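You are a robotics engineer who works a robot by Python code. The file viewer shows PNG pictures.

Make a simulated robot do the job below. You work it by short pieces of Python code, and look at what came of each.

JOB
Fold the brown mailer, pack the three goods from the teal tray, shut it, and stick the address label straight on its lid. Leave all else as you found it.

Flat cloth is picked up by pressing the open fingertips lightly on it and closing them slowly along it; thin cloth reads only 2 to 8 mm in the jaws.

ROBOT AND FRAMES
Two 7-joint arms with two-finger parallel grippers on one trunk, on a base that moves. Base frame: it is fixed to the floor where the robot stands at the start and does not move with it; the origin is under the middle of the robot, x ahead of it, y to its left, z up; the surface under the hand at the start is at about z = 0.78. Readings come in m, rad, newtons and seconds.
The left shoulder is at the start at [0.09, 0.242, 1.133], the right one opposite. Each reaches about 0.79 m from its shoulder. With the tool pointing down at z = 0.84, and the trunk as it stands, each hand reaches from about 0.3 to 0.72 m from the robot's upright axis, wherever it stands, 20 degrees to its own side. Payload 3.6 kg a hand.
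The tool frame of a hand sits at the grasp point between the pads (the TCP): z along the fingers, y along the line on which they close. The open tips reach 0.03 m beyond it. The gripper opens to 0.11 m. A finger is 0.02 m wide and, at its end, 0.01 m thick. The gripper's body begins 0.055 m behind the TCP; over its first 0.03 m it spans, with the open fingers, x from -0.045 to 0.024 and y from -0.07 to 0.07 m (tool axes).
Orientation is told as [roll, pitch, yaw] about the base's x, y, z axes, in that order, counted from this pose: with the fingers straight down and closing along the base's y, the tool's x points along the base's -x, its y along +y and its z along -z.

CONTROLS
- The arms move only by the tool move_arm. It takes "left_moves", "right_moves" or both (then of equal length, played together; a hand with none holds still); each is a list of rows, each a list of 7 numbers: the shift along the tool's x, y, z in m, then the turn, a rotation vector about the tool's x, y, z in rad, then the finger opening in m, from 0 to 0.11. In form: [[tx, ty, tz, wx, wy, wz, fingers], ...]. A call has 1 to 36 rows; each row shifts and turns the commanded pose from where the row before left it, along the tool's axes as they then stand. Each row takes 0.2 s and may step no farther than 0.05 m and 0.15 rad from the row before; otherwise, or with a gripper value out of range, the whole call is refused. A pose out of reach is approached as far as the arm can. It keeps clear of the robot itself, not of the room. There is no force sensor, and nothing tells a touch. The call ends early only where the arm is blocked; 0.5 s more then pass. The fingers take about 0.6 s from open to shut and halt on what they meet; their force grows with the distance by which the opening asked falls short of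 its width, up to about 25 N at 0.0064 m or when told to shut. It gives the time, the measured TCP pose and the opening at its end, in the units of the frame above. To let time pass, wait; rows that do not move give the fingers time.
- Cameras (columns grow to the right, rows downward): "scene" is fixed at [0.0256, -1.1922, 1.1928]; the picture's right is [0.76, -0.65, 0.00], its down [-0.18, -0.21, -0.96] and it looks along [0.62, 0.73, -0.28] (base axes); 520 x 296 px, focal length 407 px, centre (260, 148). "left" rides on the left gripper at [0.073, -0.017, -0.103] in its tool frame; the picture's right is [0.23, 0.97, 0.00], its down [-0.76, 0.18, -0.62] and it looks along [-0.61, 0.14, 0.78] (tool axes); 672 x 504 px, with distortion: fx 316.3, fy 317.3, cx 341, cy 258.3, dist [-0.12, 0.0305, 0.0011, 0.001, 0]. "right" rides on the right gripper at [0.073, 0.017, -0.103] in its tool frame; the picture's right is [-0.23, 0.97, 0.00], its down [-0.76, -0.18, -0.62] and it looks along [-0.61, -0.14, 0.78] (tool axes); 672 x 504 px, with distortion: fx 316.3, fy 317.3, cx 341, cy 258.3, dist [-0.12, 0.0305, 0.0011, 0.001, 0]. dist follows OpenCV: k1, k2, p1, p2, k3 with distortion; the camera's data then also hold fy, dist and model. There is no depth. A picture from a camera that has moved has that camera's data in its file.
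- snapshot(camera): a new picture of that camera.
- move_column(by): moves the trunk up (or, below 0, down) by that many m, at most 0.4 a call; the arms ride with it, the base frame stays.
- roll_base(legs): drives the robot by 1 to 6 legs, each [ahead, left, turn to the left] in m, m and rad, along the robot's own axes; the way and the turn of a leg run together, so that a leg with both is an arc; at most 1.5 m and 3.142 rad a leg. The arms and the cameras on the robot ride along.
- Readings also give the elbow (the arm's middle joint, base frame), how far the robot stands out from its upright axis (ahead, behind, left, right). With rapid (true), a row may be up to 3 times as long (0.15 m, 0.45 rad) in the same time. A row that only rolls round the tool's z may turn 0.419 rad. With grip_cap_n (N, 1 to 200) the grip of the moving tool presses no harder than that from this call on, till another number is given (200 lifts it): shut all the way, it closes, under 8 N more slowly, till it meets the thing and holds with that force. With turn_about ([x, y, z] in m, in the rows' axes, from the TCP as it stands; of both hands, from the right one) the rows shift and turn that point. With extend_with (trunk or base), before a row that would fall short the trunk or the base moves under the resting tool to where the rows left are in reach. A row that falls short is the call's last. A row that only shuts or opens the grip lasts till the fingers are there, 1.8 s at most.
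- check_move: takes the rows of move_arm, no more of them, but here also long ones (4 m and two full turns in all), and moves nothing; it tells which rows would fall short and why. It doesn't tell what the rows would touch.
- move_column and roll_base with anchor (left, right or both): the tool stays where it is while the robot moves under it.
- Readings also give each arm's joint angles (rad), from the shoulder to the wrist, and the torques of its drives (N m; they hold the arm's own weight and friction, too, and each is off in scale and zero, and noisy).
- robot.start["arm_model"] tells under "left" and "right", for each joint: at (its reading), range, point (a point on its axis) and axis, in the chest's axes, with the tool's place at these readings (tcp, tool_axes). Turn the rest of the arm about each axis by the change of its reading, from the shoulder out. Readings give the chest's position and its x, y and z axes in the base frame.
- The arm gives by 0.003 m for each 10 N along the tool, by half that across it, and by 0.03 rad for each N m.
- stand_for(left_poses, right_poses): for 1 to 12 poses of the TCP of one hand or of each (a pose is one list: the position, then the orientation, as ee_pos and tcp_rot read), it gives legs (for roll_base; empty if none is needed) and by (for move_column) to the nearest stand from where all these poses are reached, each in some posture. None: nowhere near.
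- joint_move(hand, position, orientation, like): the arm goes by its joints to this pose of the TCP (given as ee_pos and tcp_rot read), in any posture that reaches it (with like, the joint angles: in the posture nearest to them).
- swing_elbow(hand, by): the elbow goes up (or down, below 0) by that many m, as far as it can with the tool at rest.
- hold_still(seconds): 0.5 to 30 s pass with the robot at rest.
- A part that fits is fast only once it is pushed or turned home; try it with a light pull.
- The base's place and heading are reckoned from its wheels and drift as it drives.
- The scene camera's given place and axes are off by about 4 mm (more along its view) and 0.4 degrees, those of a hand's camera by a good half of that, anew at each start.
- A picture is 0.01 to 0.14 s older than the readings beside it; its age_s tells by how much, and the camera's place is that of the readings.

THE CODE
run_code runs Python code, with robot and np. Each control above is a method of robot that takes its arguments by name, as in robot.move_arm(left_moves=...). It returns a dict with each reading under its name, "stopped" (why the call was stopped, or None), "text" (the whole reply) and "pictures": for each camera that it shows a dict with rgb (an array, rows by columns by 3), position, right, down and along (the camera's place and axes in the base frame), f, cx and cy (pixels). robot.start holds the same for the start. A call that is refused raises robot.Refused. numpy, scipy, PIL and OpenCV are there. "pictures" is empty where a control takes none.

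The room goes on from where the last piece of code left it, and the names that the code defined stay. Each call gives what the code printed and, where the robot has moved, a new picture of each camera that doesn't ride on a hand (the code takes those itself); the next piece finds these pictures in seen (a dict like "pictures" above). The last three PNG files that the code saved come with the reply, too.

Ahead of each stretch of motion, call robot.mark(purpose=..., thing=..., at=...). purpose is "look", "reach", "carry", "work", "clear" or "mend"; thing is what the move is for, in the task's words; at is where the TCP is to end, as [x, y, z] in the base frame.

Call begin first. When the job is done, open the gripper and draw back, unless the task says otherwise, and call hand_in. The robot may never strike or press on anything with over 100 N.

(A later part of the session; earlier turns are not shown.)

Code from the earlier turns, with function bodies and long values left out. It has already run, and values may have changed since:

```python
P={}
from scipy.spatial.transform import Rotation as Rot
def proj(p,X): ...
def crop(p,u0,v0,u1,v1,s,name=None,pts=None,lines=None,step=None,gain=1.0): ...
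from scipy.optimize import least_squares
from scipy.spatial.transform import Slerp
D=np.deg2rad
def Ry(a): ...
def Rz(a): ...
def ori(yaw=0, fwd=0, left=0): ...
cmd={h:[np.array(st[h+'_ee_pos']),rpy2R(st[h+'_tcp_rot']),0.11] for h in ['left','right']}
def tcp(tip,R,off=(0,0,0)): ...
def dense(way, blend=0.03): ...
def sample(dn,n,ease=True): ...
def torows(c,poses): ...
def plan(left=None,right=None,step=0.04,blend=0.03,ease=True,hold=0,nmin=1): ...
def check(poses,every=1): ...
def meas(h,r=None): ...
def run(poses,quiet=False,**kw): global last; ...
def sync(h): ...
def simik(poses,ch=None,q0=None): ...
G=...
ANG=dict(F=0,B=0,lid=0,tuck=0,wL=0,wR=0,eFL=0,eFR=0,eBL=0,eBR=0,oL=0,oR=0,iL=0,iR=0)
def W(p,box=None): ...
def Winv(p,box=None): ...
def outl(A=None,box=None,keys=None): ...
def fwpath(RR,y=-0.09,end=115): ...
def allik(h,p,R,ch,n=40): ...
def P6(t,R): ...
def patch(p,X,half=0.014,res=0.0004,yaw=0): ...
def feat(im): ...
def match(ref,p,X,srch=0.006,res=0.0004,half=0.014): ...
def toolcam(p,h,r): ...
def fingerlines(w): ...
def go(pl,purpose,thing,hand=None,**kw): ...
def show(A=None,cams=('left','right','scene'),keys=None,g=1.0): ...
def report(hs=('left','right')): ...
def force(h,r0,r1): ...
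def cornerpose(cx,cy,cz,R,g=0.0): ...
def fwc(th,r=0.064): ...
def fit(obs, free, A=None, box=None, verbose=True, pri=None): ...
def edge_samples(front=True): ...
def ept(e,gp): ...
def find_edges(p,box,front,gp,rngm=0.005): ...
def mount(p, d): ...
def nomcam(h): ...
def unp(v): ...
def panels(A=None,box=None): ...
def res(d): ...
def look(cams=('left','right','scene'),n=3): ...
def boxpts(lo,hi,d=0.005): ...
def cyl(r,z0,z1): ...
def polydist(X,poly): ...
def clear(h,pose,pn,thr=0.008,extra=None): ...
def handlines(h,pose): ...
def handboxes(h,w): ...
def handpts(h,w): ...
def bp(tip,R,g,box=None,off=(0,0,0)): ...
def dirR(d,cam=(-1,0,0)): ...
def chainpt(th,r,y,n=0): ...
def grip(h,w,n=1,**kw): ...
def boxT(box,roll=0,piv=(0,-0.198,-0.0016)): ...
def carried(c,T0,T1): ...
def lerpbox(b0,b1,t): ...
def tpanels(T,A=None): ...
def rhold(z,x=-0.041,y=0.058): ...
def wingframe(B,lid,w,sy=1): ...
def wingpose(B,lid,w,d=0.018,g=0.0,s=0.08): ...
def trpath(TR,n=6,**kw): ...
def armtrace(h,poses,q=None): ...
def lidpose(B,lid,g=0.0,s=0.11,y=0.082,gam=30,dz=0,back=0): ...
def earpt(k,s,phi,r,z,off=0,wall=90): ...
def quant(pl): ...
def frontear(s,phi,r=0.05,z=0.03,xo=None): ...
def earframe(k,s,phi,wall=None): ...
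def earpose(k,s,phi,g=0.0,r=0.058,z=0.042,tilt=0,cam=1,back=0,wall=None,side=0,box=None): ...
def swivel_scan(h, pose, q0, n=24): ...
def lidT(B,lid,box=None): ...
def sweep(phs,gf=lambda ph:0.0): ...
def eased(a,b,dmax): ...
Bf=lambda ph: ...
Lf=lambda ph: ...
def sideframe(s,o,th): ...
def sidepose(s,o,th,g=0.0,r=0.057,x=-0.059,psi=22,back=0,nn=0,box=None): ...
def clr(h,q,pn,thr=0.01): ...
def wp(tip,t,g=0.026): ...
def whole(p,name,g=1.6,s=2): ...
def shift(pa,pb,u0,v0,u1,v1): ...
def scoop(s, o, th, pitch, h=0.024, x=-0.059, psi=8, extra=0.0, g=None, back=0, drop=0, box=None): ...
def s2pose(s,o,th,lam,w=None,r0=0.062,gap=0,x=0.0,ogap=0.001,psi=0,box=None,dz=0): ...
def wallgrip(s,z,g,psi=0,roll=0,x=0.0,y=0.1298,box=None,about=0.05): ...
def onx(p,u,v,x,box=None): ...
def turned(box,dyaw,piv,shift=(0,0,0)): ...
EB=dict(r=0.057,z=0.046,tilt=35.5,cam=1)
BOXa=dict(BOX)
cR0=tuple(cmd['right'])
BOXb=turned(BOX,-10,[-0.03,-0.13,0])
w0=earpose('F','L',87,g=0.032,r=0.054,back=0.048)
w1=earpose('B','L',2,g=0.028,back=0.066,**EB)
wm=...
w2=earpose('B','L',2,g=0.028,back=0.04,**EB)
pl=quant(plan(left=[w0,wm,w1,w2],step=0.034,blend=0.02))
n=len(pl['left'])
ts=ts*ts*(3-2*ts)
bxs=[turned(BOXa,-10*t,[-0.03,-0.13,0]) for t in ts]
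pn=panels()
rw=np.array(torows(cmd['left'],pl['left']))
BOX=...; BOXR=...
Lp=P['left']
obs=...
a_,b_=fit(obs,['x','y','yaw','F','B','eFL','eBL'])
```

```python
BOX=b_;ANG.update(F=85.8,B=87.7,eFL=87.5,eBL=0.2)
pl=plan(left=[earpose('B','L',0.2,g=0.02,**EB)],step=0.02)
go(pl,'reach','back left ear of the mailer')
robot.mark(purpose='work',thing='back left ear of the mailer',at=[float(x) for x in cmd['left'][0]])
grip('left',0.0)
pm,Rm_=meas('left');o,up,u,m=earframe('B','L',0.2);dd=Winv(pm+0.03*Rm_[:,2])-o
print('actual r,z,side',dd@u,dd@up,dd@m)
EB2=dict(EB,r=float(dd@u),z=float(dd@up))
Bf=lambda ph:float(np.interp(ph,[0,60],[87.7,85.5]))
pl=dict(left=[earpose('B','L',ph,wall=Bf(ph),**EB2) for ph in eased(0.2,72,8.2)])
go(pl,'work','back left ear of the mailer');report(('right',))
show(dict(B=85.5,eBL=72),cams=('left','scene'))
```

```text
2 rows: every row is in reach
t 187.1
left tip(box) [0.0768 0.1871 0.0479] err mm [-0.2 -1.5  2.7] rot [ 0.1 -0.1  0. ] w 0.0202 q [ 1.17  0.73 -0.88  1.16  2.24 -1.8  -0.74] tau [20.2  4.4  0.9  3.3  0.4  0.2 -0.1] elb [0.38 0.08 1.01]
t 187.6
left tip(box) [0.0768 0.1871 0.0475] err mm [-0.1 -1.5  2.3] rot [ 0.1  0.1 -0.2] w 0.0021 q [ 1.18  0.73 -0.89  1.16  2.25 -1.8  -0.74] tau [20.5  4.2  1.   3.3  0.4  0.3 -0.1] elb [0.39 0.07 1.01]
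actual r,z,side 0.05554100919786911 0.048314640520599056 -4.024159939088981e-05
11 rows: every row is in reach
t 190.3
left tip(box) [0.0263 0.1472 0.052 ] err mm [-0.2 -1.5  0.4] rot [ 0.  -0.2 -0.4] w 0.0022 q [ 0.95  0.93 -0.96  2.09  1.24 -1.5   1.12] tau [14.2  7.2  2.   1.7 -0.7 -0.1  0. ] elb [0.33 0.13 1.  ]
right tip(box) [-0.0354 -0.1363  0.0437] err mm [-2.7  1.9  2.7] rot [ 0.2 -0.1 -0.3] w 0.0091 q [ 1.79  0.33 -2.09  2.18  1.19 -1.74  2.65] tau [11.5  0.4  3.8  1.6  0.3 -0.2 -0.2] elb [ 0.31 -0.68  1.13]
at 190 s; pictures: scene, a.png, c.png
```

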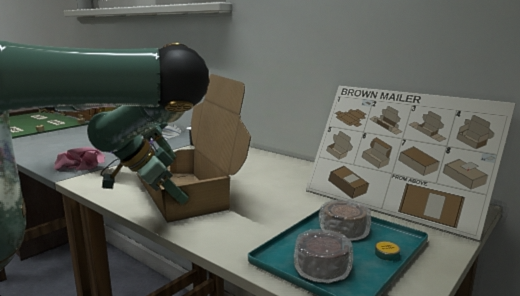

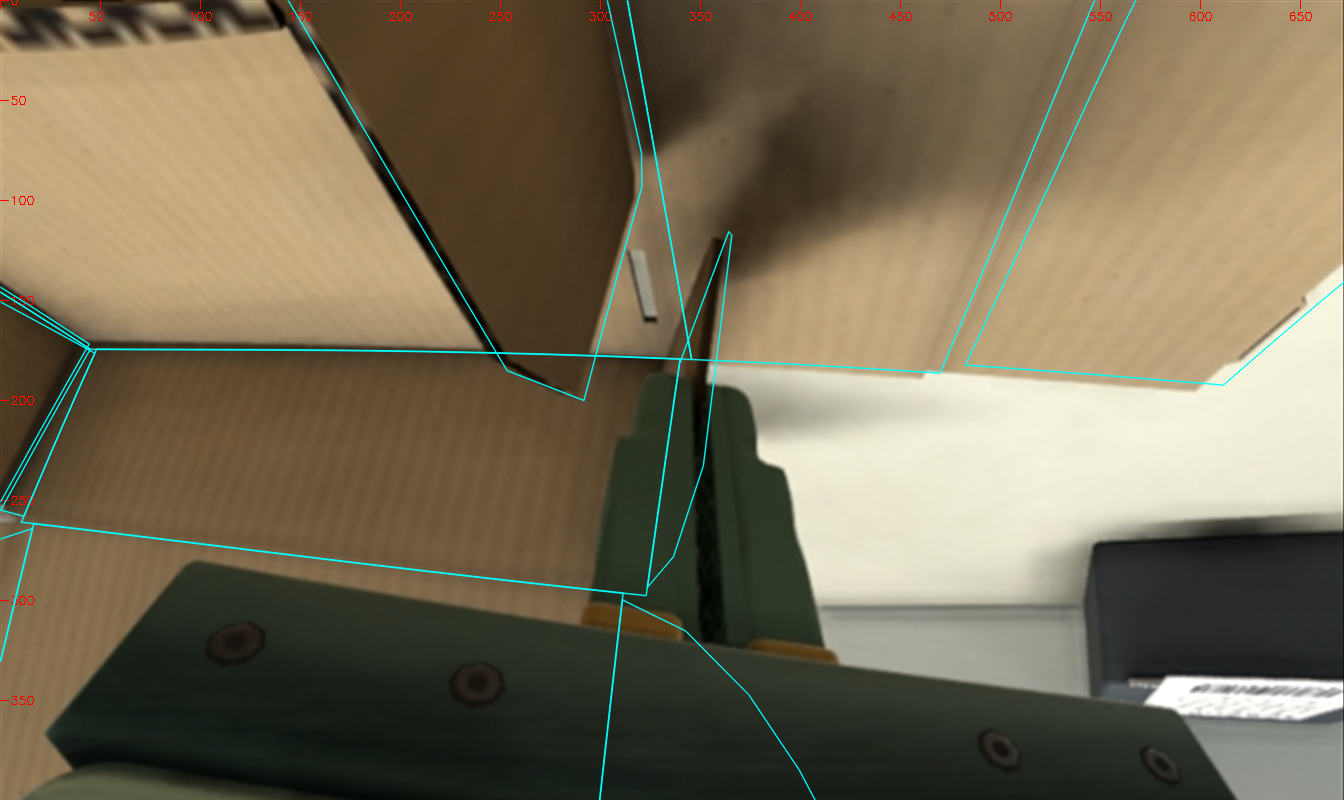

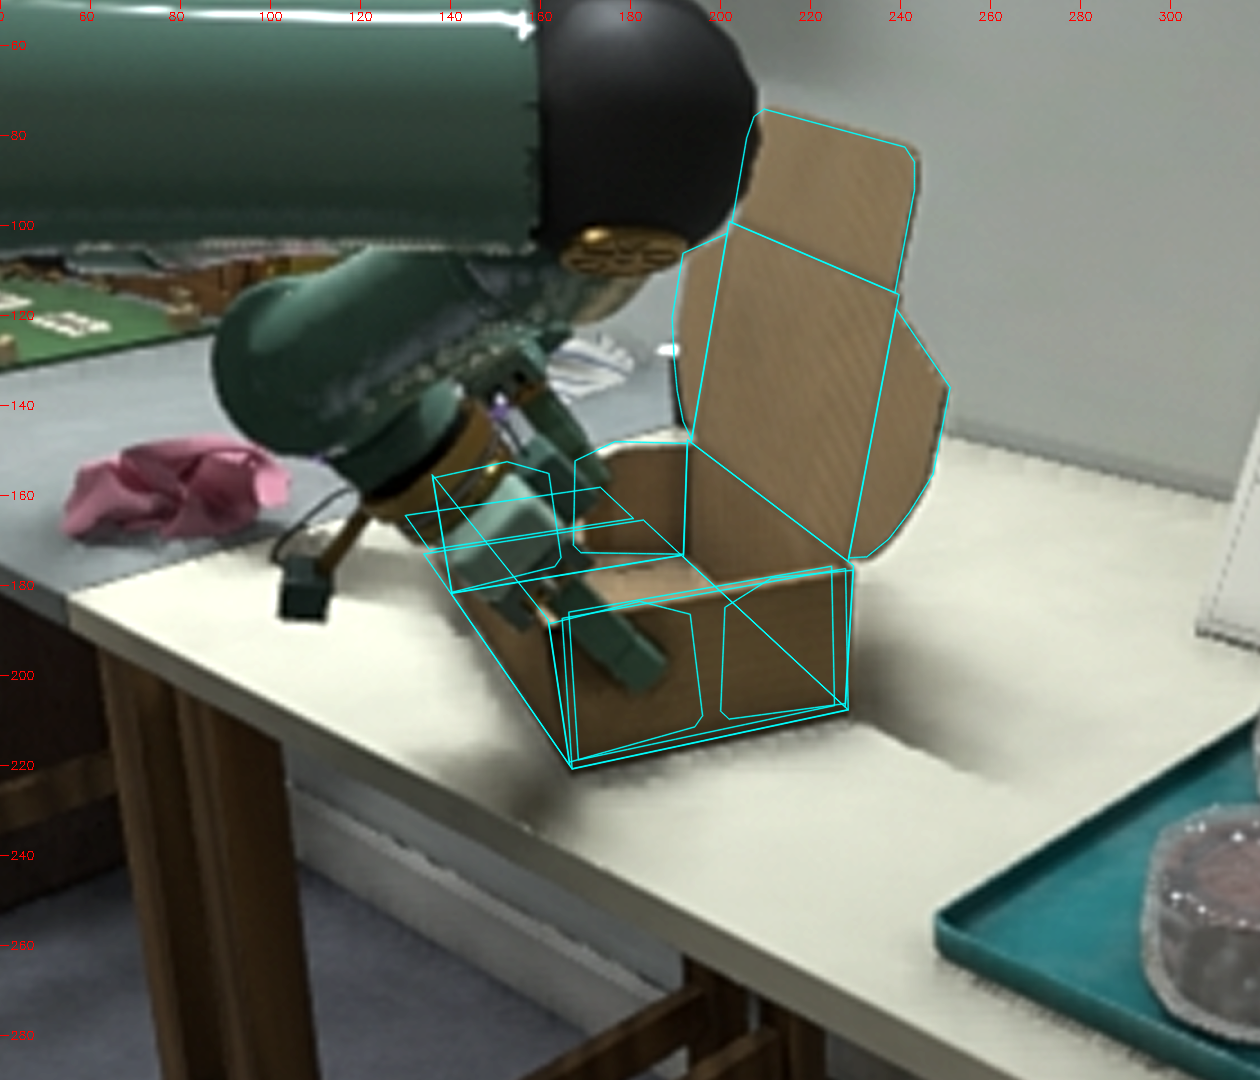

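```python
Lp=P['left']
a_,b_=fit([(Lp,('oL',2),461.5,188.5),(Lp,('iL',2),598,195),(Lp,(0.0543,0.1268,0),322,161.5),(Lp,(0.0237,0.1268,0),313.5,125),(Lp,(0.0543,0.1313,0),328.5,161)],['x','y'])
BOXa=dict(BOX);BOXb=dict(c=BOX['c']+0.85*(b_['c']-BOX['c']),yaw=BOX['yaw'])
robot.mark(purpose='work',thing='back left ear of the mailer',at=[float(x) for x in cmd['left'][0]])
last=robot.swing_elbow(hand='left',by=0.13);print(last['stopped']);report(('left',))
pl=dict(left=[earpose('B','L',ph,wall=85.5,box=lerpbox(BOXa,BOXb,min(1,(ph-72)/25)),**EB2) for ph in eased(72,152,8.0)])
armtrace('left',pl['left'][::3]+pl['left'][-1:])
r=check(pl)
```

```text
c [ 0.5047 -0.332   0.784 ] yaw -12.74 {} res [[-0.3, 0.2], [2.6, -0.5], [-0.5, 0.6], [-1.7, 1.1], [0.0, 1.3]]
None
left tip(box) [0.0263 0.147  0.0518] err mm [-0.3 -1.7  0.2] rot [ 0.1 -0.3 -0.4] w 0.0018 q [ 1.78  0.99 -1.97  2.09  1.15 -1.03  1.34] tau [15.9  0.8  1.4 -0.5 -0.4 -0.3  0.1] elb [0.38 0.13 1.13]
[ 1.77  0.96 -1.96  2.1   1.15 -1.1   1.47] 0.0 elb [0.38 0.12 1.12] wr [ 0.46 -0.14  1.02]
[ 1.76  0.73 -1.95  2.08  1.25 -1.51  2.13] 0.0 elb [0.42 0.06 1.12] wr [ 0.44 -0.21  1.02]
[ 1.78  0.49 -1.95  1.9   1.52 -1.8   2.62] 0.0 elb [ 0.44 -0.01  1.13] wr [ 0.45 -0.28  1.02]
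[ 1.79  0.27 -1.98  1.6   1.81 -1.94  2.94] 0.0 elb [ 0.45 -0.08  1.13] wr [ 0.48 -0.34  1.02]
[ 1.88  0.14 -2.12  1.45  1.96 -1.84  2.97] 0.0001 elb [ 0.44 -0.11  1.15] wr [ 0.5  -0.36  1.02]
12 rows: every row is in reach
at 192 s; pictures: scene
```

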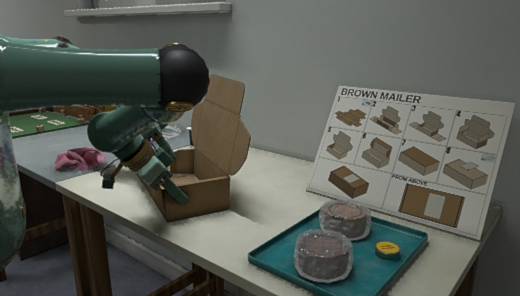

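```python
go(pl,'work','back left ear of the mailer');report(('right',))
BOX=BOXb
show(dict(B=85.5,eBL=152,lid=-24))
```

```text
12 rows: every row is in reach
t 194.7
left tip(box) [0.0553 0.0743 0.0514] err mm [-1.1 -4.2  1.9] rot [0.2 0.1 0.1] w 0.0018 q [ 1.82  0.17 -2.03  1.45  1.95 -1.95  3.01] tau [23.6  3.6  0.3 -3.1 -1.2 -1.  -0. ] elb [ 0.45 -0.11  1.14]
right tip(box) [-0.0326 -0.1349  0.0437] err mm [0.2 2.6 2.6] rot [ 0.1 -0.4 -0.1] w 0.0091 q [ 1.79  0.33 -2.09  2.18  1.19 -1.74  2.65] tau [10.6  1.6  2.8  2.   0.7 -0.2  0. ] elb [ 0.31 -0.68  1.13]
at 195 s; pictures: scene, a.png, b.png, c.png
```

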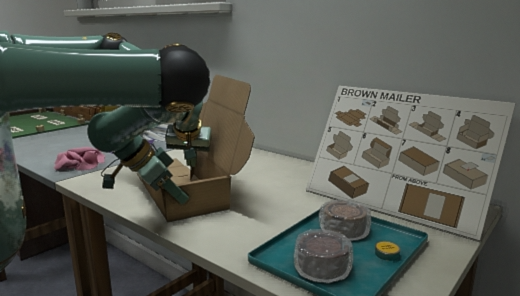

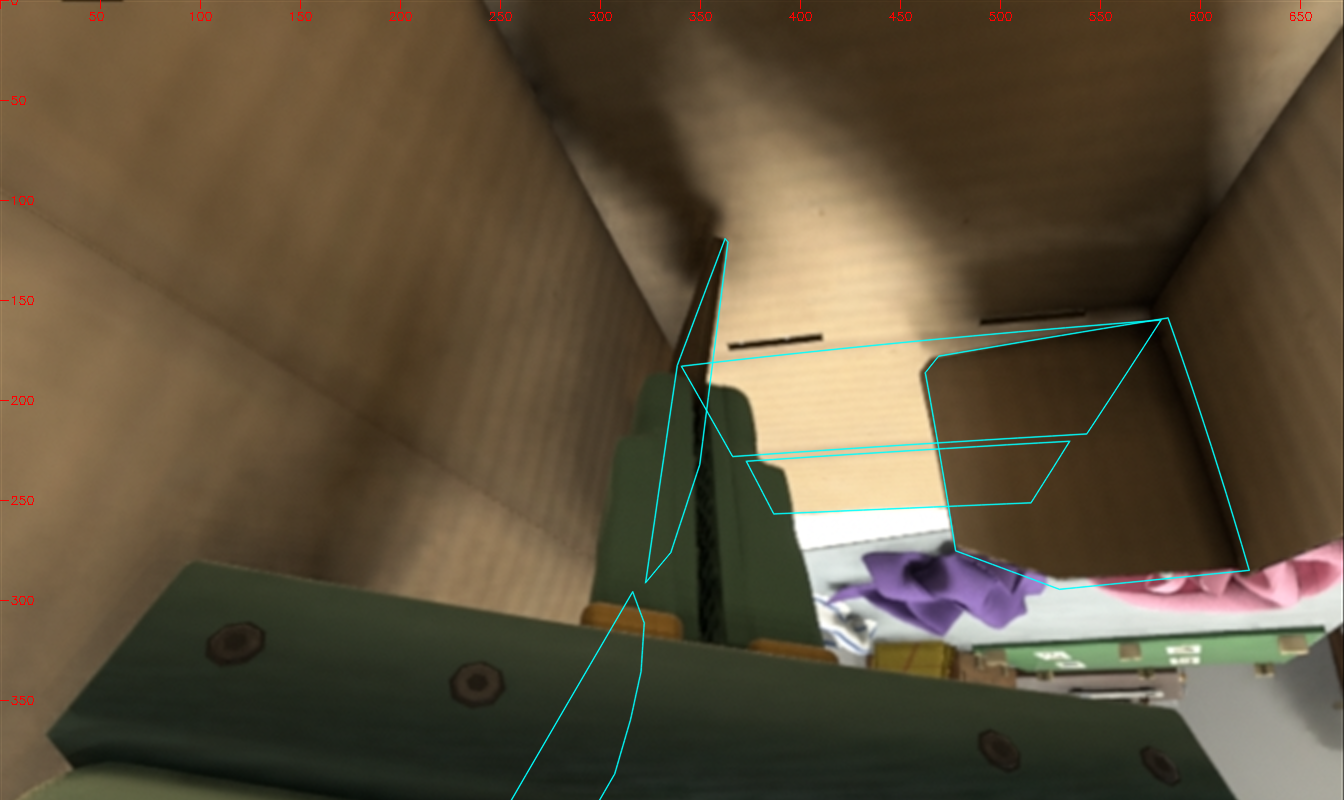

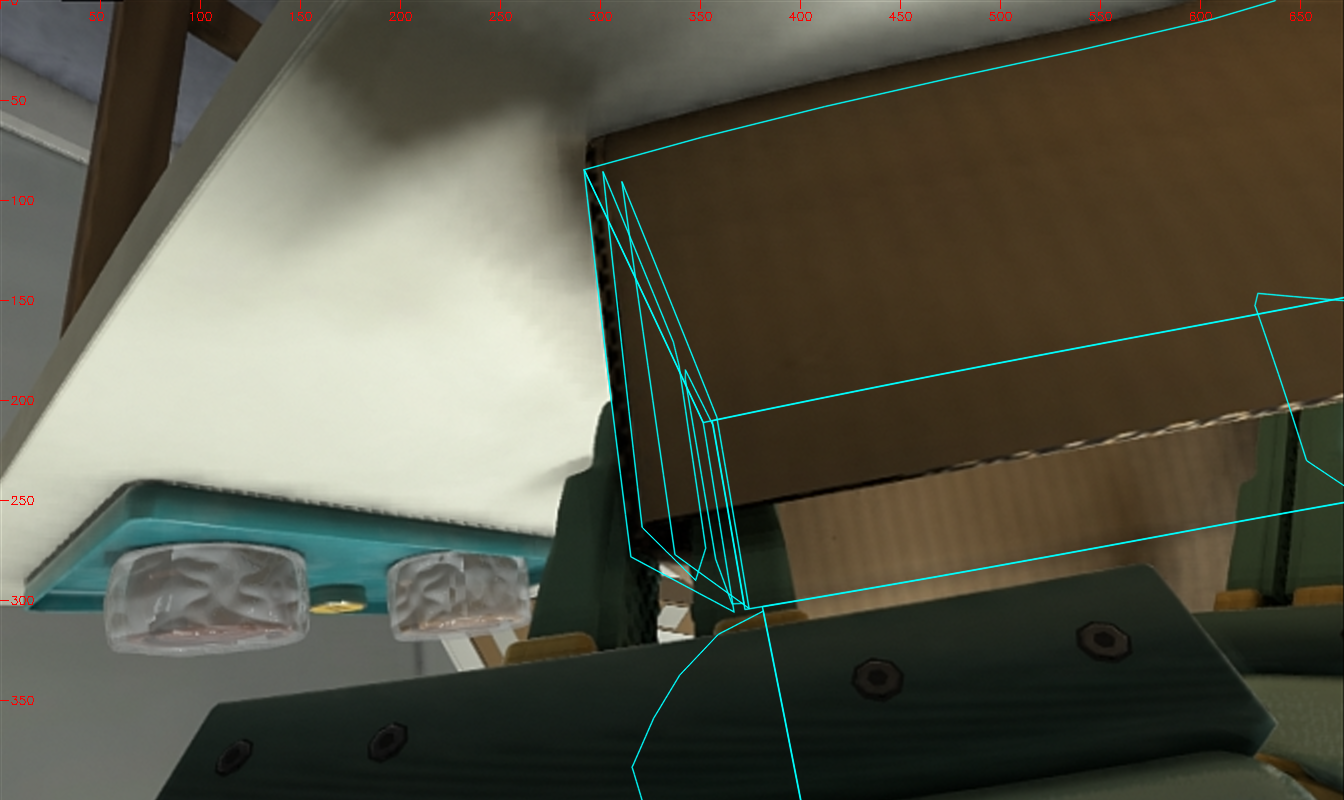

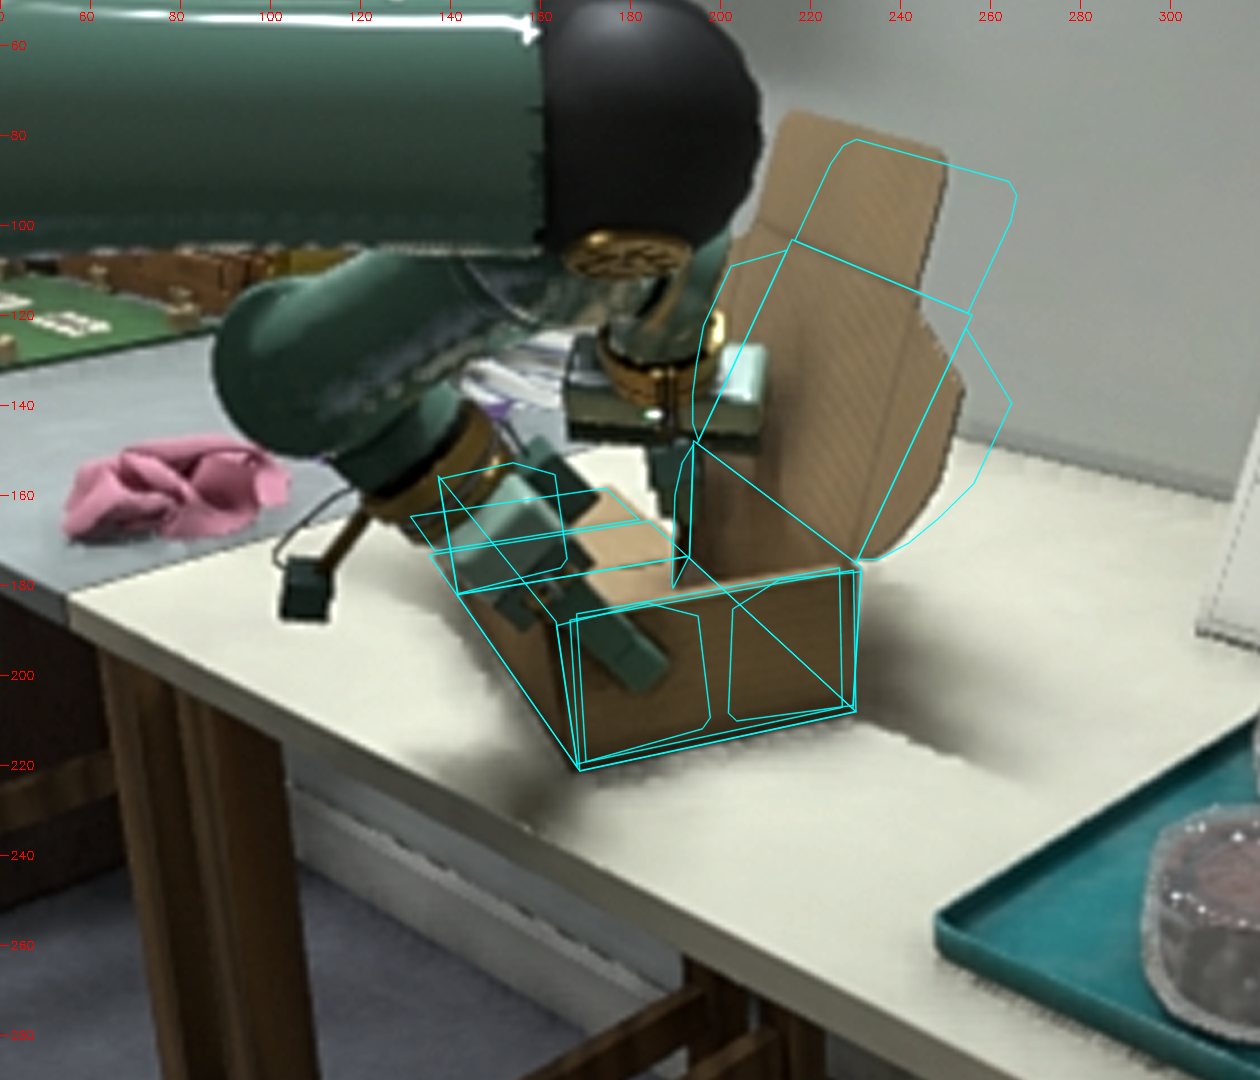

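```python
BOXc=dict(c=BOX['c']+Rz(BOX['yaw'])@[-0.001,-0.0035,0],yaw=BOX['yaw'])
run(dict(left=[earpose('B','L',152,wall=85.5,box=BOXc,**EB2)]))
last=robot.hold_still(seconds=3.8)
pl=quant(dict(left=[earpose('B','L',ph,wall=85.5,g=float(np.interp(ph,[88,108],[0.026,0.0])),box=lerpbox(BOX,BOXc,np.clip((ph-110)/40,0,1)),**EB2) for ph in eased(152,88,8.0)]))
go(pl,'clear','back left ear of the mailer');report(('right',))
ANG.update(B=86.5,eBL=86,lid=-9)
show()
```

```text
t 195.2
left tip(box) [0.0546 0.078  0.0512] err mm [ 2.6 -1.7  1.8] rot [0.2 0.2 0.1] w 0.0018 q [ 1.82  0.17 -2.03  1.44  1.95 -1.95  3.01] tau [21.3 -1.3  1.3 -1.6 -0.5 -0.2 -0. ] elb [ 0.44 -0.11  1.14]
10 rows: every row is in reach
t 201.5
left tip(box) [0.0241 0.1314 0.0509] err mm [ 0.  -2.3 -0.8] rot [ 0.3 -0.2  0. ] w 0.0258 q [ 1.75  0.83 -1.94  2.11  1.17 -1.35  1.86] tau [15.9 -0.1  1.6  1.3 -0.4 -0.  -0.2] elb [0.4  0.09 1.12]
right tip(box) [-0.0367 -0.1315  0.043 ] err mm [-1.2  2.2  2. ] rot [ 0.2 -0.2  0.2] w 0.0091 q [ 1.8   0.33 -2.09  2.19  1.19 -1.73  2.64] tau [11.4  0.7  4.1  1.8  0.   0.2  0.1] elb [ 0.31 -0.68  1.13]
at 201 s; pictures: scene, a.png, b.png, c.png
```

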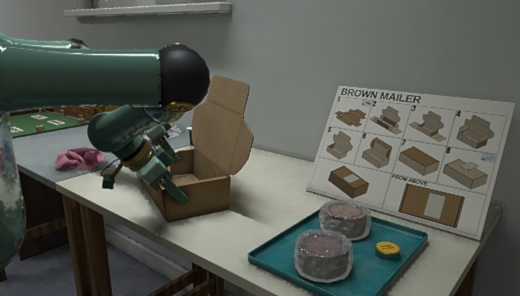

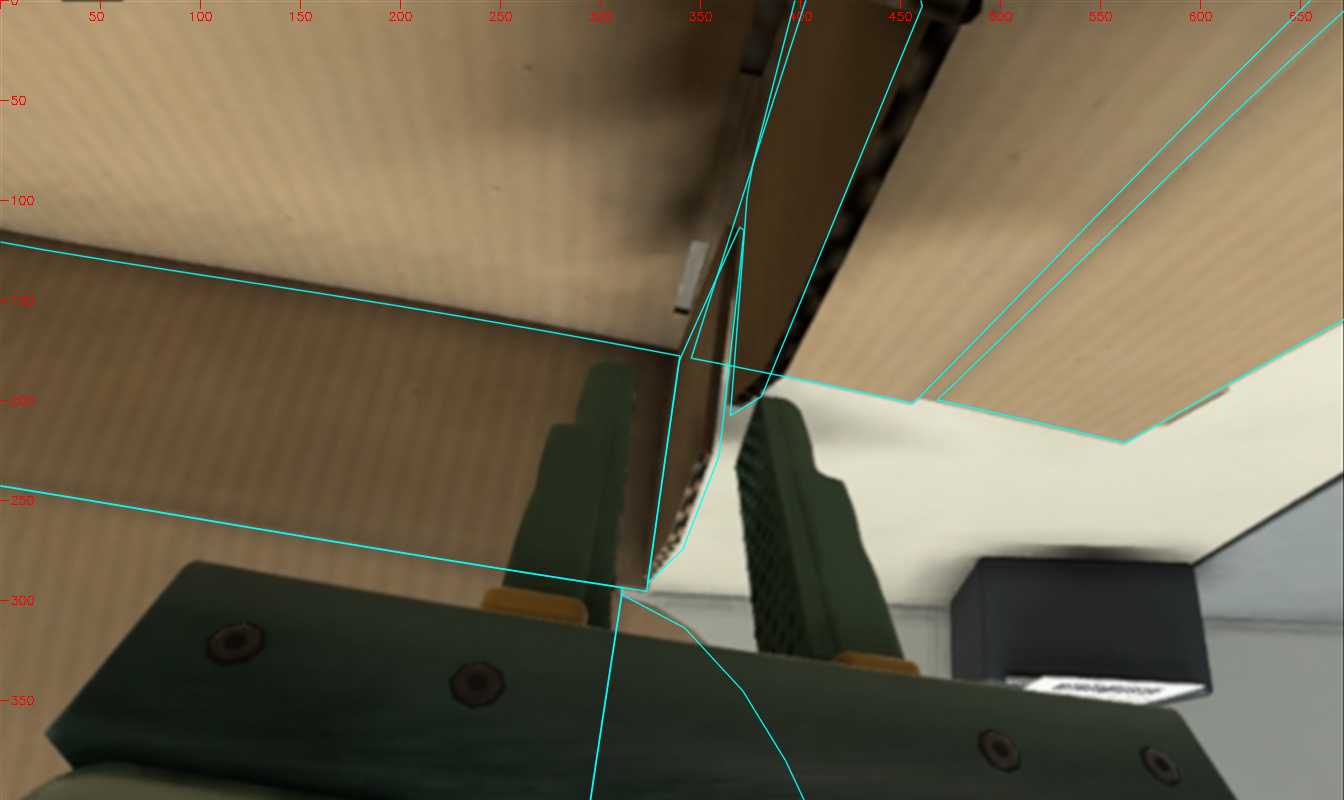

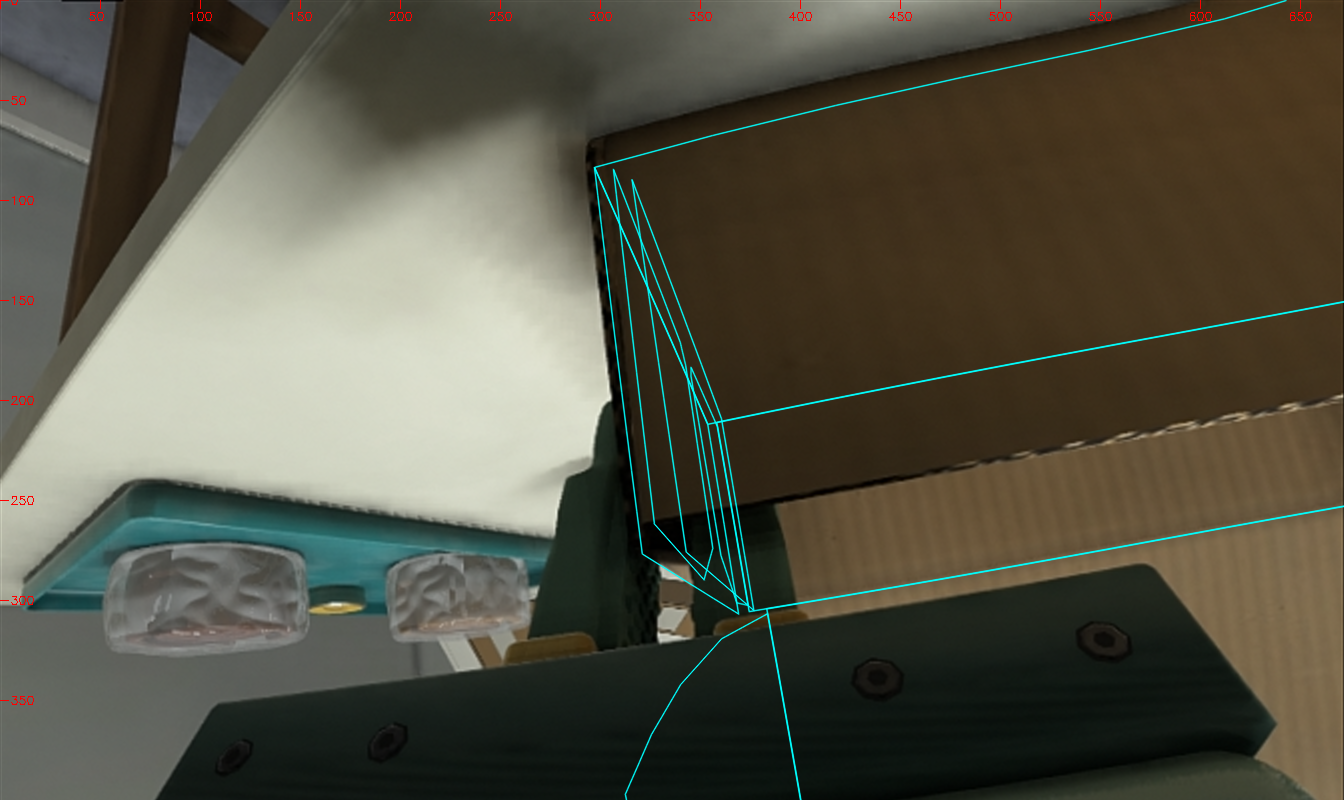

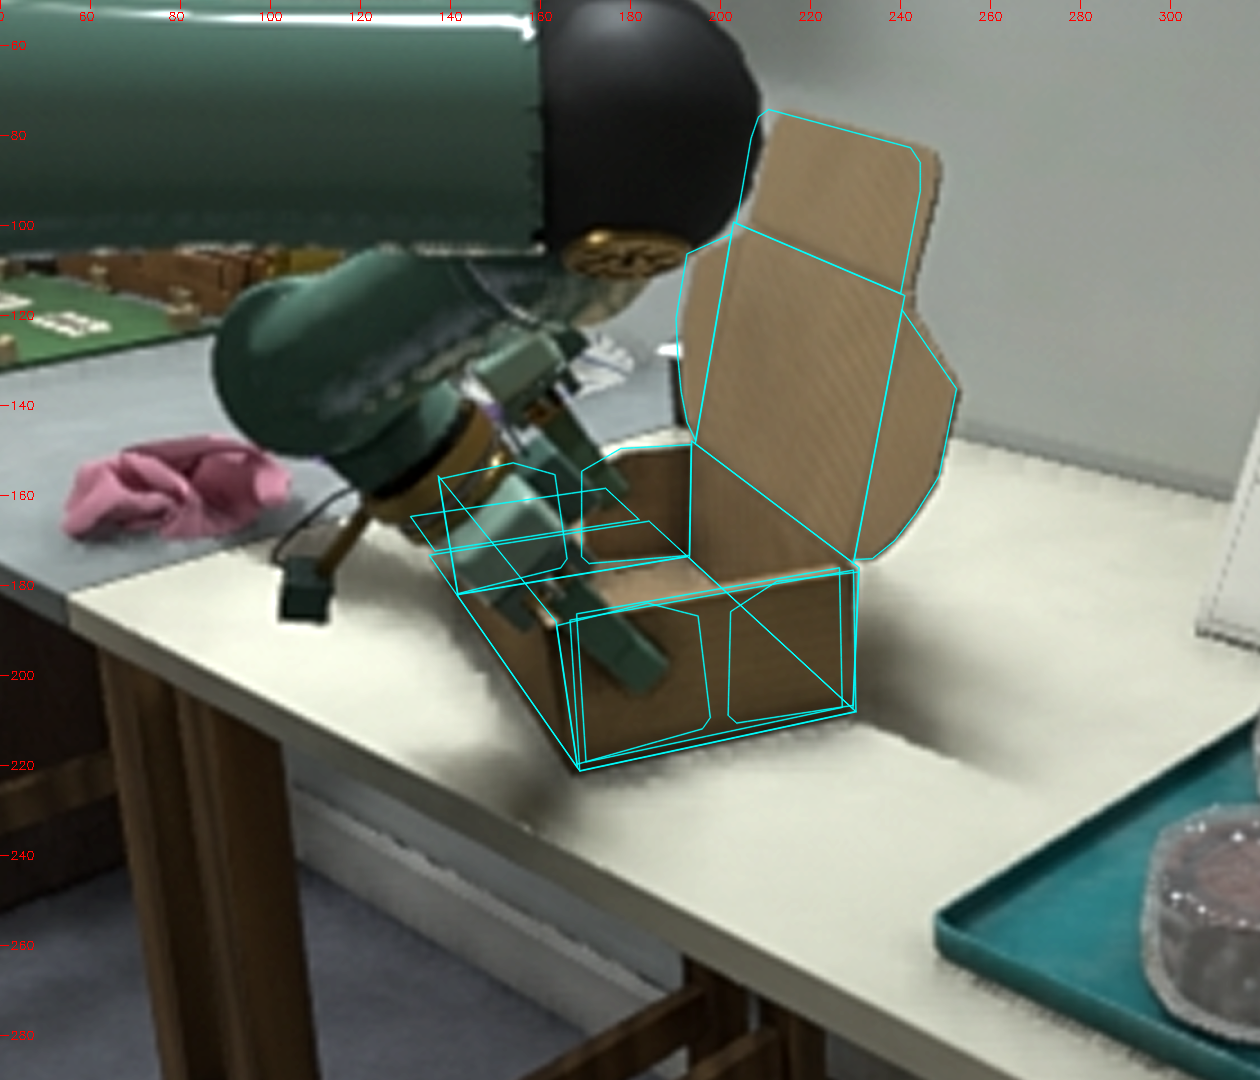

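```python
PIV=(0,-0.137,-0.0026)
def s2box(s,o,th,lam,w=None,r0=0.0625,gap=0,x=0.0,ogap=0.001,psi=0,out=0):
    # pose in the box frame (tip, R, w); handles the free edge resting on the finger's back
    sy=1 if s=='L' else -1;p2,u,n,_=sideframe(s,o,th);ex=np.array([1.,0,0]);inw=np.array([0,-sy,0.]);ez=np.array([0,0,1.])
    d=np.sin(D(lam))*inw-np.cos(D(lam))*ez;yv=np.cos(D(lam))*inw+np.sin(D(lam))*ez
    be=o+th-(90-lam);rc=r0+0.005*D(14)
    if be<0: Q=p2+u*G['hi']-n*(0.0013+gap)+(G['hi']-rc+0.005)*d-0.0103*yv
    elif be<90: Q=p2+u*(rc-0.005*D(be))-n*(0.0063+gap)-0.0053*yv+0.005*d
    else: Q=p2+u*(rc-0.005*D(90)-0.0053)-n*(0.0013+gap)
    Q=Q+out*u
    need=(Q@inw+G['b']+0.0013+ogap)/np.cos(D(lam));ww=need if w is None else w
    return Q-yv*ww/2+ex*x,dirR(d*np.cos(D(psi))+ex*np.sin(D(psi)),-ex),ww
def inT(T,tip,Rb,g): R=T[:3,:3]@Rb;return (tcp(T[:3,:3]@tip+T[:3,3],R),R,g)
BOXa=dict(BOX);cR0=tuple(cmd['right']);BOXb=dict(c=BOX['c']+Rz(BOX['yaw'])@[0,-0.06,0],yaw=BOX['yaw']);RHO=18
T1=boxT(BOXb,RHO,PIV)
pre=inT(T1,*s2box('L',-5,-2,56+RHO,w=0.07,gap=0.016,psi=12,out=0.035))
print('pre tip',Winv(pre[0]+0.03*pre[1][:,2],BOXb).round(3),pre[1][:,2].round(2))
w0=earpose('B','L',88,g=0.026,back=0.05,wall=85.5,**EB2)
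sl=Slerp([0,1],Rot.from_matrix([w0[1],pre[1]]))
way=[w0,wp([-0.01,0.23,0.15],0.4,0.04),wp([0.0,0.315,0.13],0.9,0.07),pre]
pl=quant(plan(left=way,step=0.035,blend=0.025))
n=len(pl['left']);ts=np.clip((np.arange(n)-3)/(n-4),0,1);ts=ts*ts*(3-2*ts)
Ts=[boxT(lerpbox(BOXa,BOXb,t),RHO*t,PIV) for t in ts]
pl['right']=[carried(cR0,boxT(BOXa),T) for T in Ts]
for i,(q,T,t) in enumerate(zip(pl['left'],Ts,ts)):
    print(i,Winv(q[0]+0.03*q[1][:,2]).round(3),round(q[2],3),clr('left',q,tpanels(T,dict(oL=-min(5,2.5*RHO*t),iL=0)),0.02),clr('left',q,tpanels(T,dict(oL=0,iL=0)),0.01))
armtrace('left',pl['left'][::3]+[pre]);armtrace('right',pl['right'][-1:])
```

```text
pre tip [0.    0.33  0.058] [ 0.02 -0.84 -0.55]
0 [0.014 0.134 0.068] 0.026 {'fP-eFL': 16, 'fP-eBL': 11, 'fM-eFL': 16, 'fM-eBL': 15} {}
1 [-0.001  0.141  0.096] 0.026 {} {}
2 [-0.005  0.166  0.112] 0.031 {} {}
3 [-0.007  0.192  0.127] 0.034 {} {}
4 [-0.009  0.218  0.143] 0.038 {} {}
5 [-0.009  0.241  0.147] 0.044 {} {}
6 [-0.007  0.259  0.142] 0.05 {} {}
7 [-0.004  0.278  0.138] 0.057 {} {}
8 [-0.002  0.297  0.134] 0.064 {} {}
9 [-0.     0.309  0.124] 0.07 {} {}
10 [-0.     0.294  0.096] 0.07 {} {}
11 [-0.     0.278  0.071] 0.07 {} {}
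12 [0.    0.27  0.058] 0.07 {} {}
[ 1.79  0.86 -1.93  2.16  1.21 -1.38  1.87] 0.0 elb [0.4  0.1  1.13] wr [ 0.44 -0.17  1.04]
[ 1.93  1.23 -1.87  2.21  1.55 -1.13  1.38] 0.0001 elb [0.32 0.18 1.15] wr [ 0.46 -0.07  1.1 ]
[ 1.91  1.43 -1.84  1.92  2.22 -1.03  0.64] 0.0 elb [0.27 0.21 1.14] wr [0.51 0.05 1.1 ]
[ 1.51  1.38 -1.55  1.5   2.83 -1.29  0.22] 0.0001 elb [0.28 0.21 1.11] wr [0.56 0.14 1.04]
[ 1.08  1.25 -1.22  1.43  2.83 -1.24  0.12] 0.0 elb [0.3  0.19 1.06] wr [0.56 0.12 0.96]
[ 1.08  1.25 -1.22  1.43  2.83 -1.24  0.12] 0.0 elb [0.3  0.19 1.06] wr [0.56 0.12 0.96]
[ 1.75  0.83 -2.15  2.34  0.67 -1.25  2.45] 0.0002 elb [ 0.21 -0.8   1.11] wr [ 0.28 -0.55  0.99]
at 201 s; pictures: none, as the robot has not moved
```

```python
pre=inT(T1,*s2box('L',-5,-2,55+RHO,w=0.07,gap=0.016,psi=18,out=0.03))
sl=Slerp([0,1],Rot.from_matrix([w0[1],pre[1]]))
way=[w0,wp([-0.01,0.23,0.15],0.4,0.04),wp([0.0,0.31,0.125],0.85,0.07),pre]
pl=quant(plan(left=way,step=0.035,blend=0.025))
n=len(pl['left']);ts=np.clip((np.arange(n)-3)/(n-4),0,1);ts=ts*ts*(3-2*ts)
Ts=[boxT(lerpbox(BOXa,BOXb,t),RHO*t,PIV) for t in ts]
pl['right']=[carried(cR0,boxT(BOXa),T) for T in Ts]
print([clr('left',q,tpanels(T,dict(oL=-min(5,2.5*RHO*t),iL=0)),0.015) for q,T,t in zip(pl['left'],Ts,ts)][1:])
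armtrace('left',pl['left'][::3]+[pre])
if go(pl,'reach','left side wall of the mailer',hand='left'):
    BOXR=dict(c=BOXR['c']+(BOXb['c']-BOXa['c']),yaw=BOXR['yaw']);BOX=BOXb;cRflat=carried(cR0,boxT(BOXa),boxT(BOXb))
    look()
    Ls=[np.vstack([v,v[:1]]) for v in tpanels(T1,dict(oL=-5,iL=-2)).values()]
    crop(P['left'],0,0,672,400,2,'a.png',lines=Ls,gain=1.3);crop(P['scene'],40,50,320,290,4.5,'c.png',lines=Ls,gain=1.3)
```

```text
[{}, {}, {}, {}, {}, {}, {}, {}, {}, {}, {}]
[ 1.79  0.86 -1.93  2.16  1.21 -1.39  1.87] 0.0 elb [0.4  0.1  1.13] wr [ 0.44 -0.17  1.04]
[ 1.93  1.26 -1.87  2.22  1.52 -1.11  1.39] 0.0001 elb [0.32 0.19 1.14] wr [ 0.45 -0.06  1.1 ]
[ 1.89  1.46 -1.85  1.93  2.19 -0.95  0.6 ] 0.0001 elb [0.26 0.22 1.13] wr [0.5  0.06 1.09]
[ 1.65  1.4  -1.83  1.6   2.83 -1.    0.04] 0.0001 elb [0.28 0.21 1.12] wr [0.53 0.13 1.01]
[ 1.16  1.32 -1.38  1.55  2.83 -0.99  0.  ] 0.0001 elb [0.29 0.2  1.08] wr [0.53 0.11 0.96]
12 rows: every row is in reach
t 204.4
left tip(box) [-0.0016  0.2666  0.0594] err mm [-1.5  0.6  2.4] rot [ 0.3 -0.3 -0.1] w 0.0696 q [ 1.31  1.34 -1.56  1.57  2.88 -0.96 -0.05] tau [12.5  6.9  2.   0.9  0.4  0.2 -0.1] elb [0.29 0.2  1.09]
right tip(box) [-0.0356 -0.2041  0.0414] err mm [0.  3.  1.3] rot [ 0.1 -0.5  0.2] w 0.0091 q [ 1.69  0.85 -2.08  2.35  0.69 -1.28  2.41] tau [ 9.5  0.7  4.   1.6 -0.1 -0.1  0.1] elb [ 0.2 -0.8  1.1]
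at 204 s; pictures: scene, a.png, c.png
```

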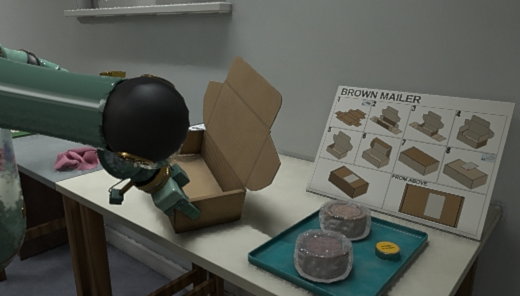

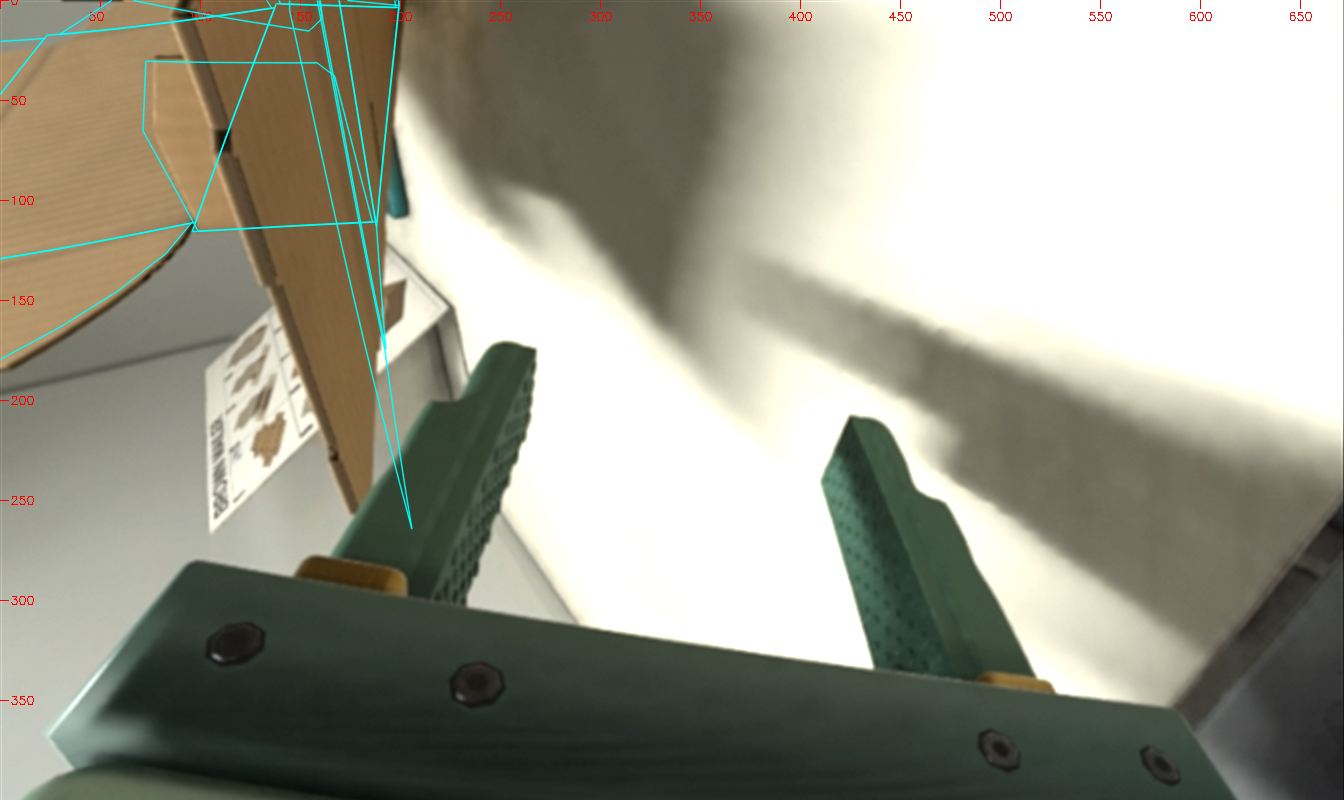

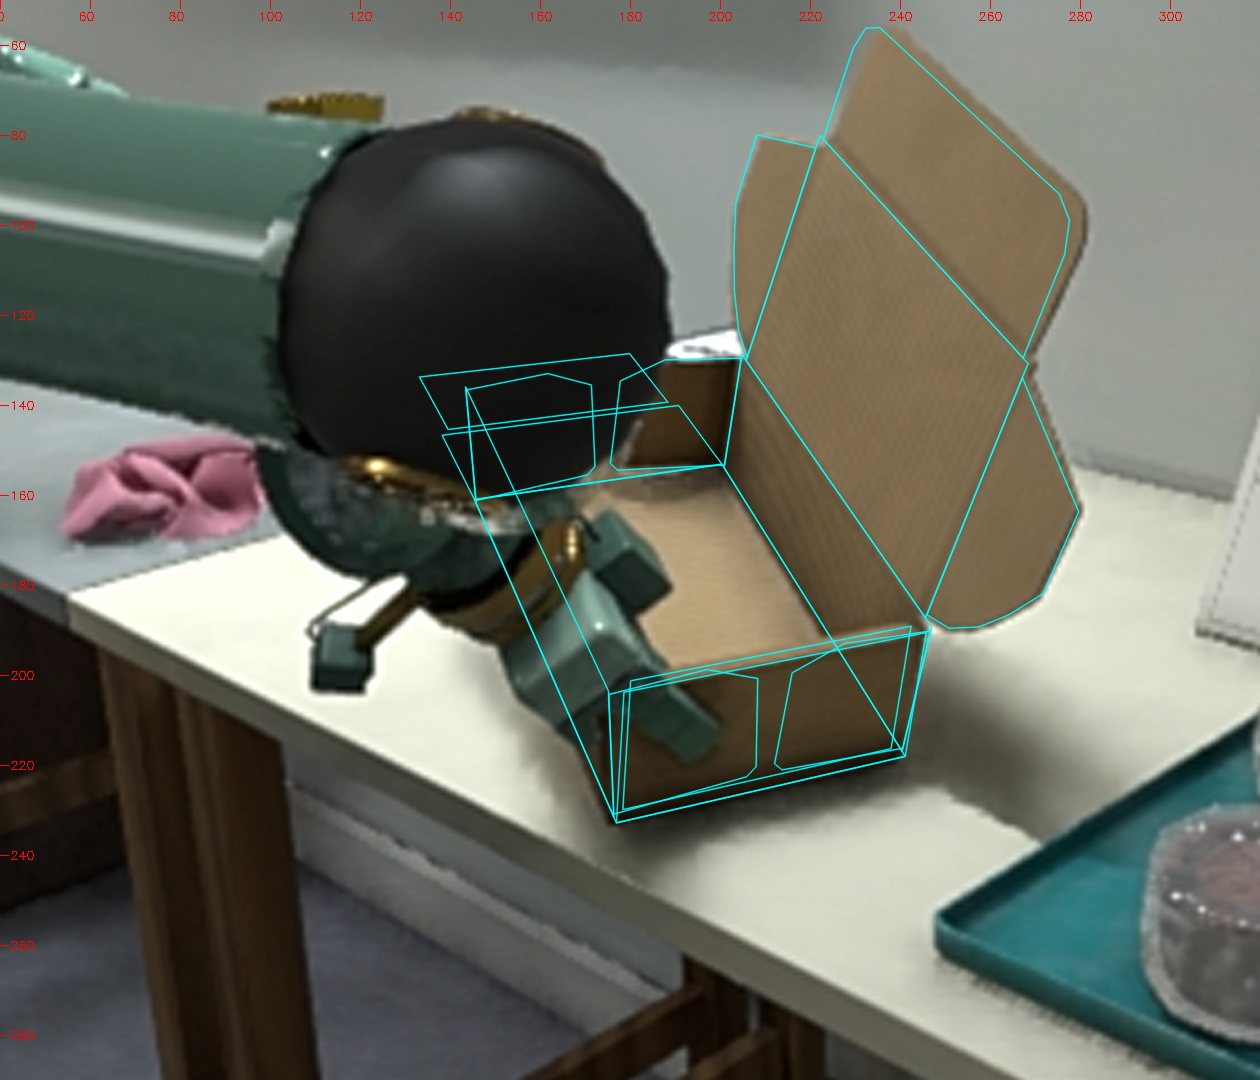

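```python
Lp=P['left']
crop(Lp,60,0,230,280,4,'a.png',gain=1.5)
def fitT(obs,free,A,box,rho):
    A=dict(ANG,**A)
    def un(v):
        a=dict(A);b=dict(c=box['c'].copy(),yaw=box['yaw']);r=rho
        for k,x in zip(free,v):
            if k in 'xyz': b['c']['xyz'.index(k)]+=x/1000
            elif k=='yaw': b['yaw']+=x
            elif k=='rho': r+=x
            else: a[k]+=x
        return a,b,r
    def res(v):
        a,b,r=un(v);T=boxT(b,r,PIV);pn=tpanels(T,a);o=[]
        for p,w,uu,vv in obs:
            X=pn[w[0]][w[1]] if isinstance(w[0],str) and len(w)==2 else (pn[w[0]][w[1]]*(1-w[3])+pn[w[0]][w[2]]*w[3] if isinstance(w[0],str) else T[:3,:3]@np.array(w)+T[:3,3])
            o+=list(proj(p,X)[0]-[uu,vv])
        return np.r_[o,0.02*v]
    o=least_squares(res,np.zeros(len(free)));a,b,r=un(o.x)
    print(b['c'].round(4),round(b['yaw'],2),'rho',round(r,2),{k:round(a[k],1) for k in free if k in a},res(o.x)[:2*len(obs)].reshape(-1,2).round(1).tolist());return a,b,r
```

```text
at 204 s; pictures: a.png
```

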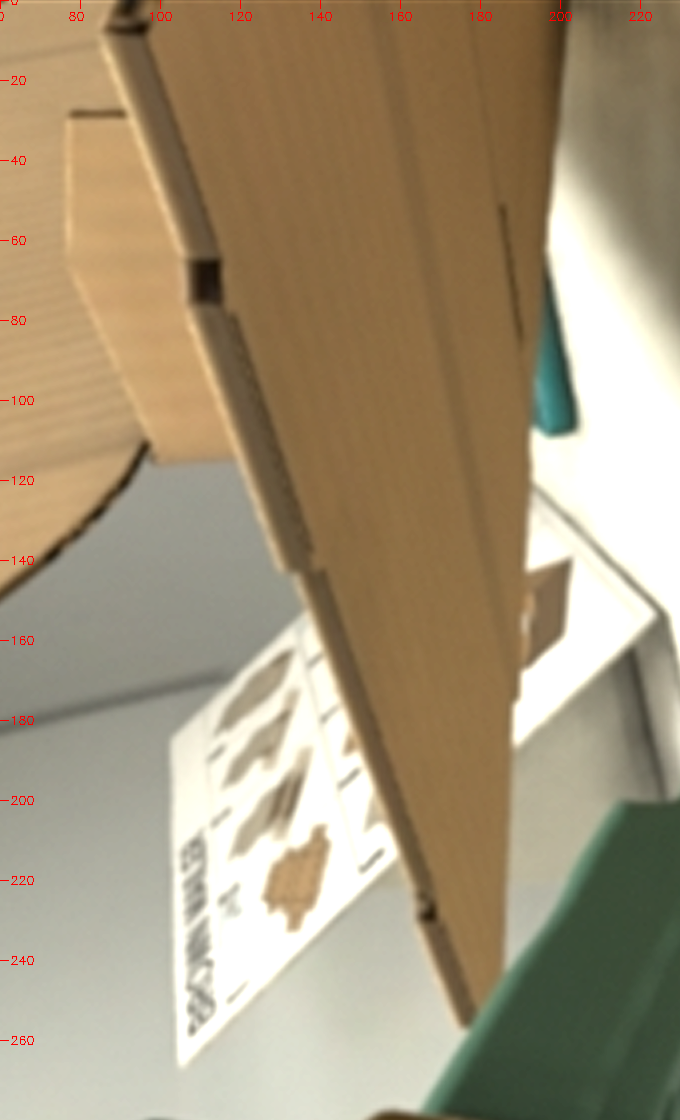

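```python
obs=[(Lp,('iL',1),91,7),(Lp,('oL',2),188,175),(Lp,('iL',1,2,(0.0699-0.0543)/0.1398),113.5,65),(Lp,('iL',1,2,(0.0699-0.0237)/0.1398),138,143),(Lp,('iL',1,2,(0.0699+0.0237)/0.1398),166.5,224),(Lp,('eBL',3),77,29),(Lp,('eBL',5),99,115.5),(Lp,(0.0543,0.129,-0.0026),190.5,85),(Lp,(0.0237,0.129,-0.0026),185.5,51)]
a_,b_,r_=fitT(obs,['x','y','oL','iL','rho'],dict(oL=-3,iL=-1),BOX,18)
a2_,b2_,r2_=fitT(obs,['x','y','oL'],dict(oL=-3,iL=-1),BOX,18)
```

```text
[ 0.492  -0.3896  0.784 ] -12.74 rho 17.68 {'oL': np.float64(-1.0), 'iL': np.float64(0.7)} [[0.5, -2.3], [-0.0, 0.6], [-1.3, -1.2], [1.2, 1.0], [0.1, -2.6], [-1.4, 3.2], [2.0, 1.2], [-0.5, 4.3], [-0.7, 3.3]]
[ 0.4919 -0.389   0.784 ] -12.74 rho 18 {'oL': np.float64(-1.0)} [[0.5, -2.2], [-2.5, 1.0], [-1.1, -0.9], [1.4, 1.4], [0.3, -2.0], [-3.8, 2.9], [0.3, 1.1], [-2.1, 4.4], [-2.4, 3.3]]
at 204 s; pictures: none, as the robot has not moved
```

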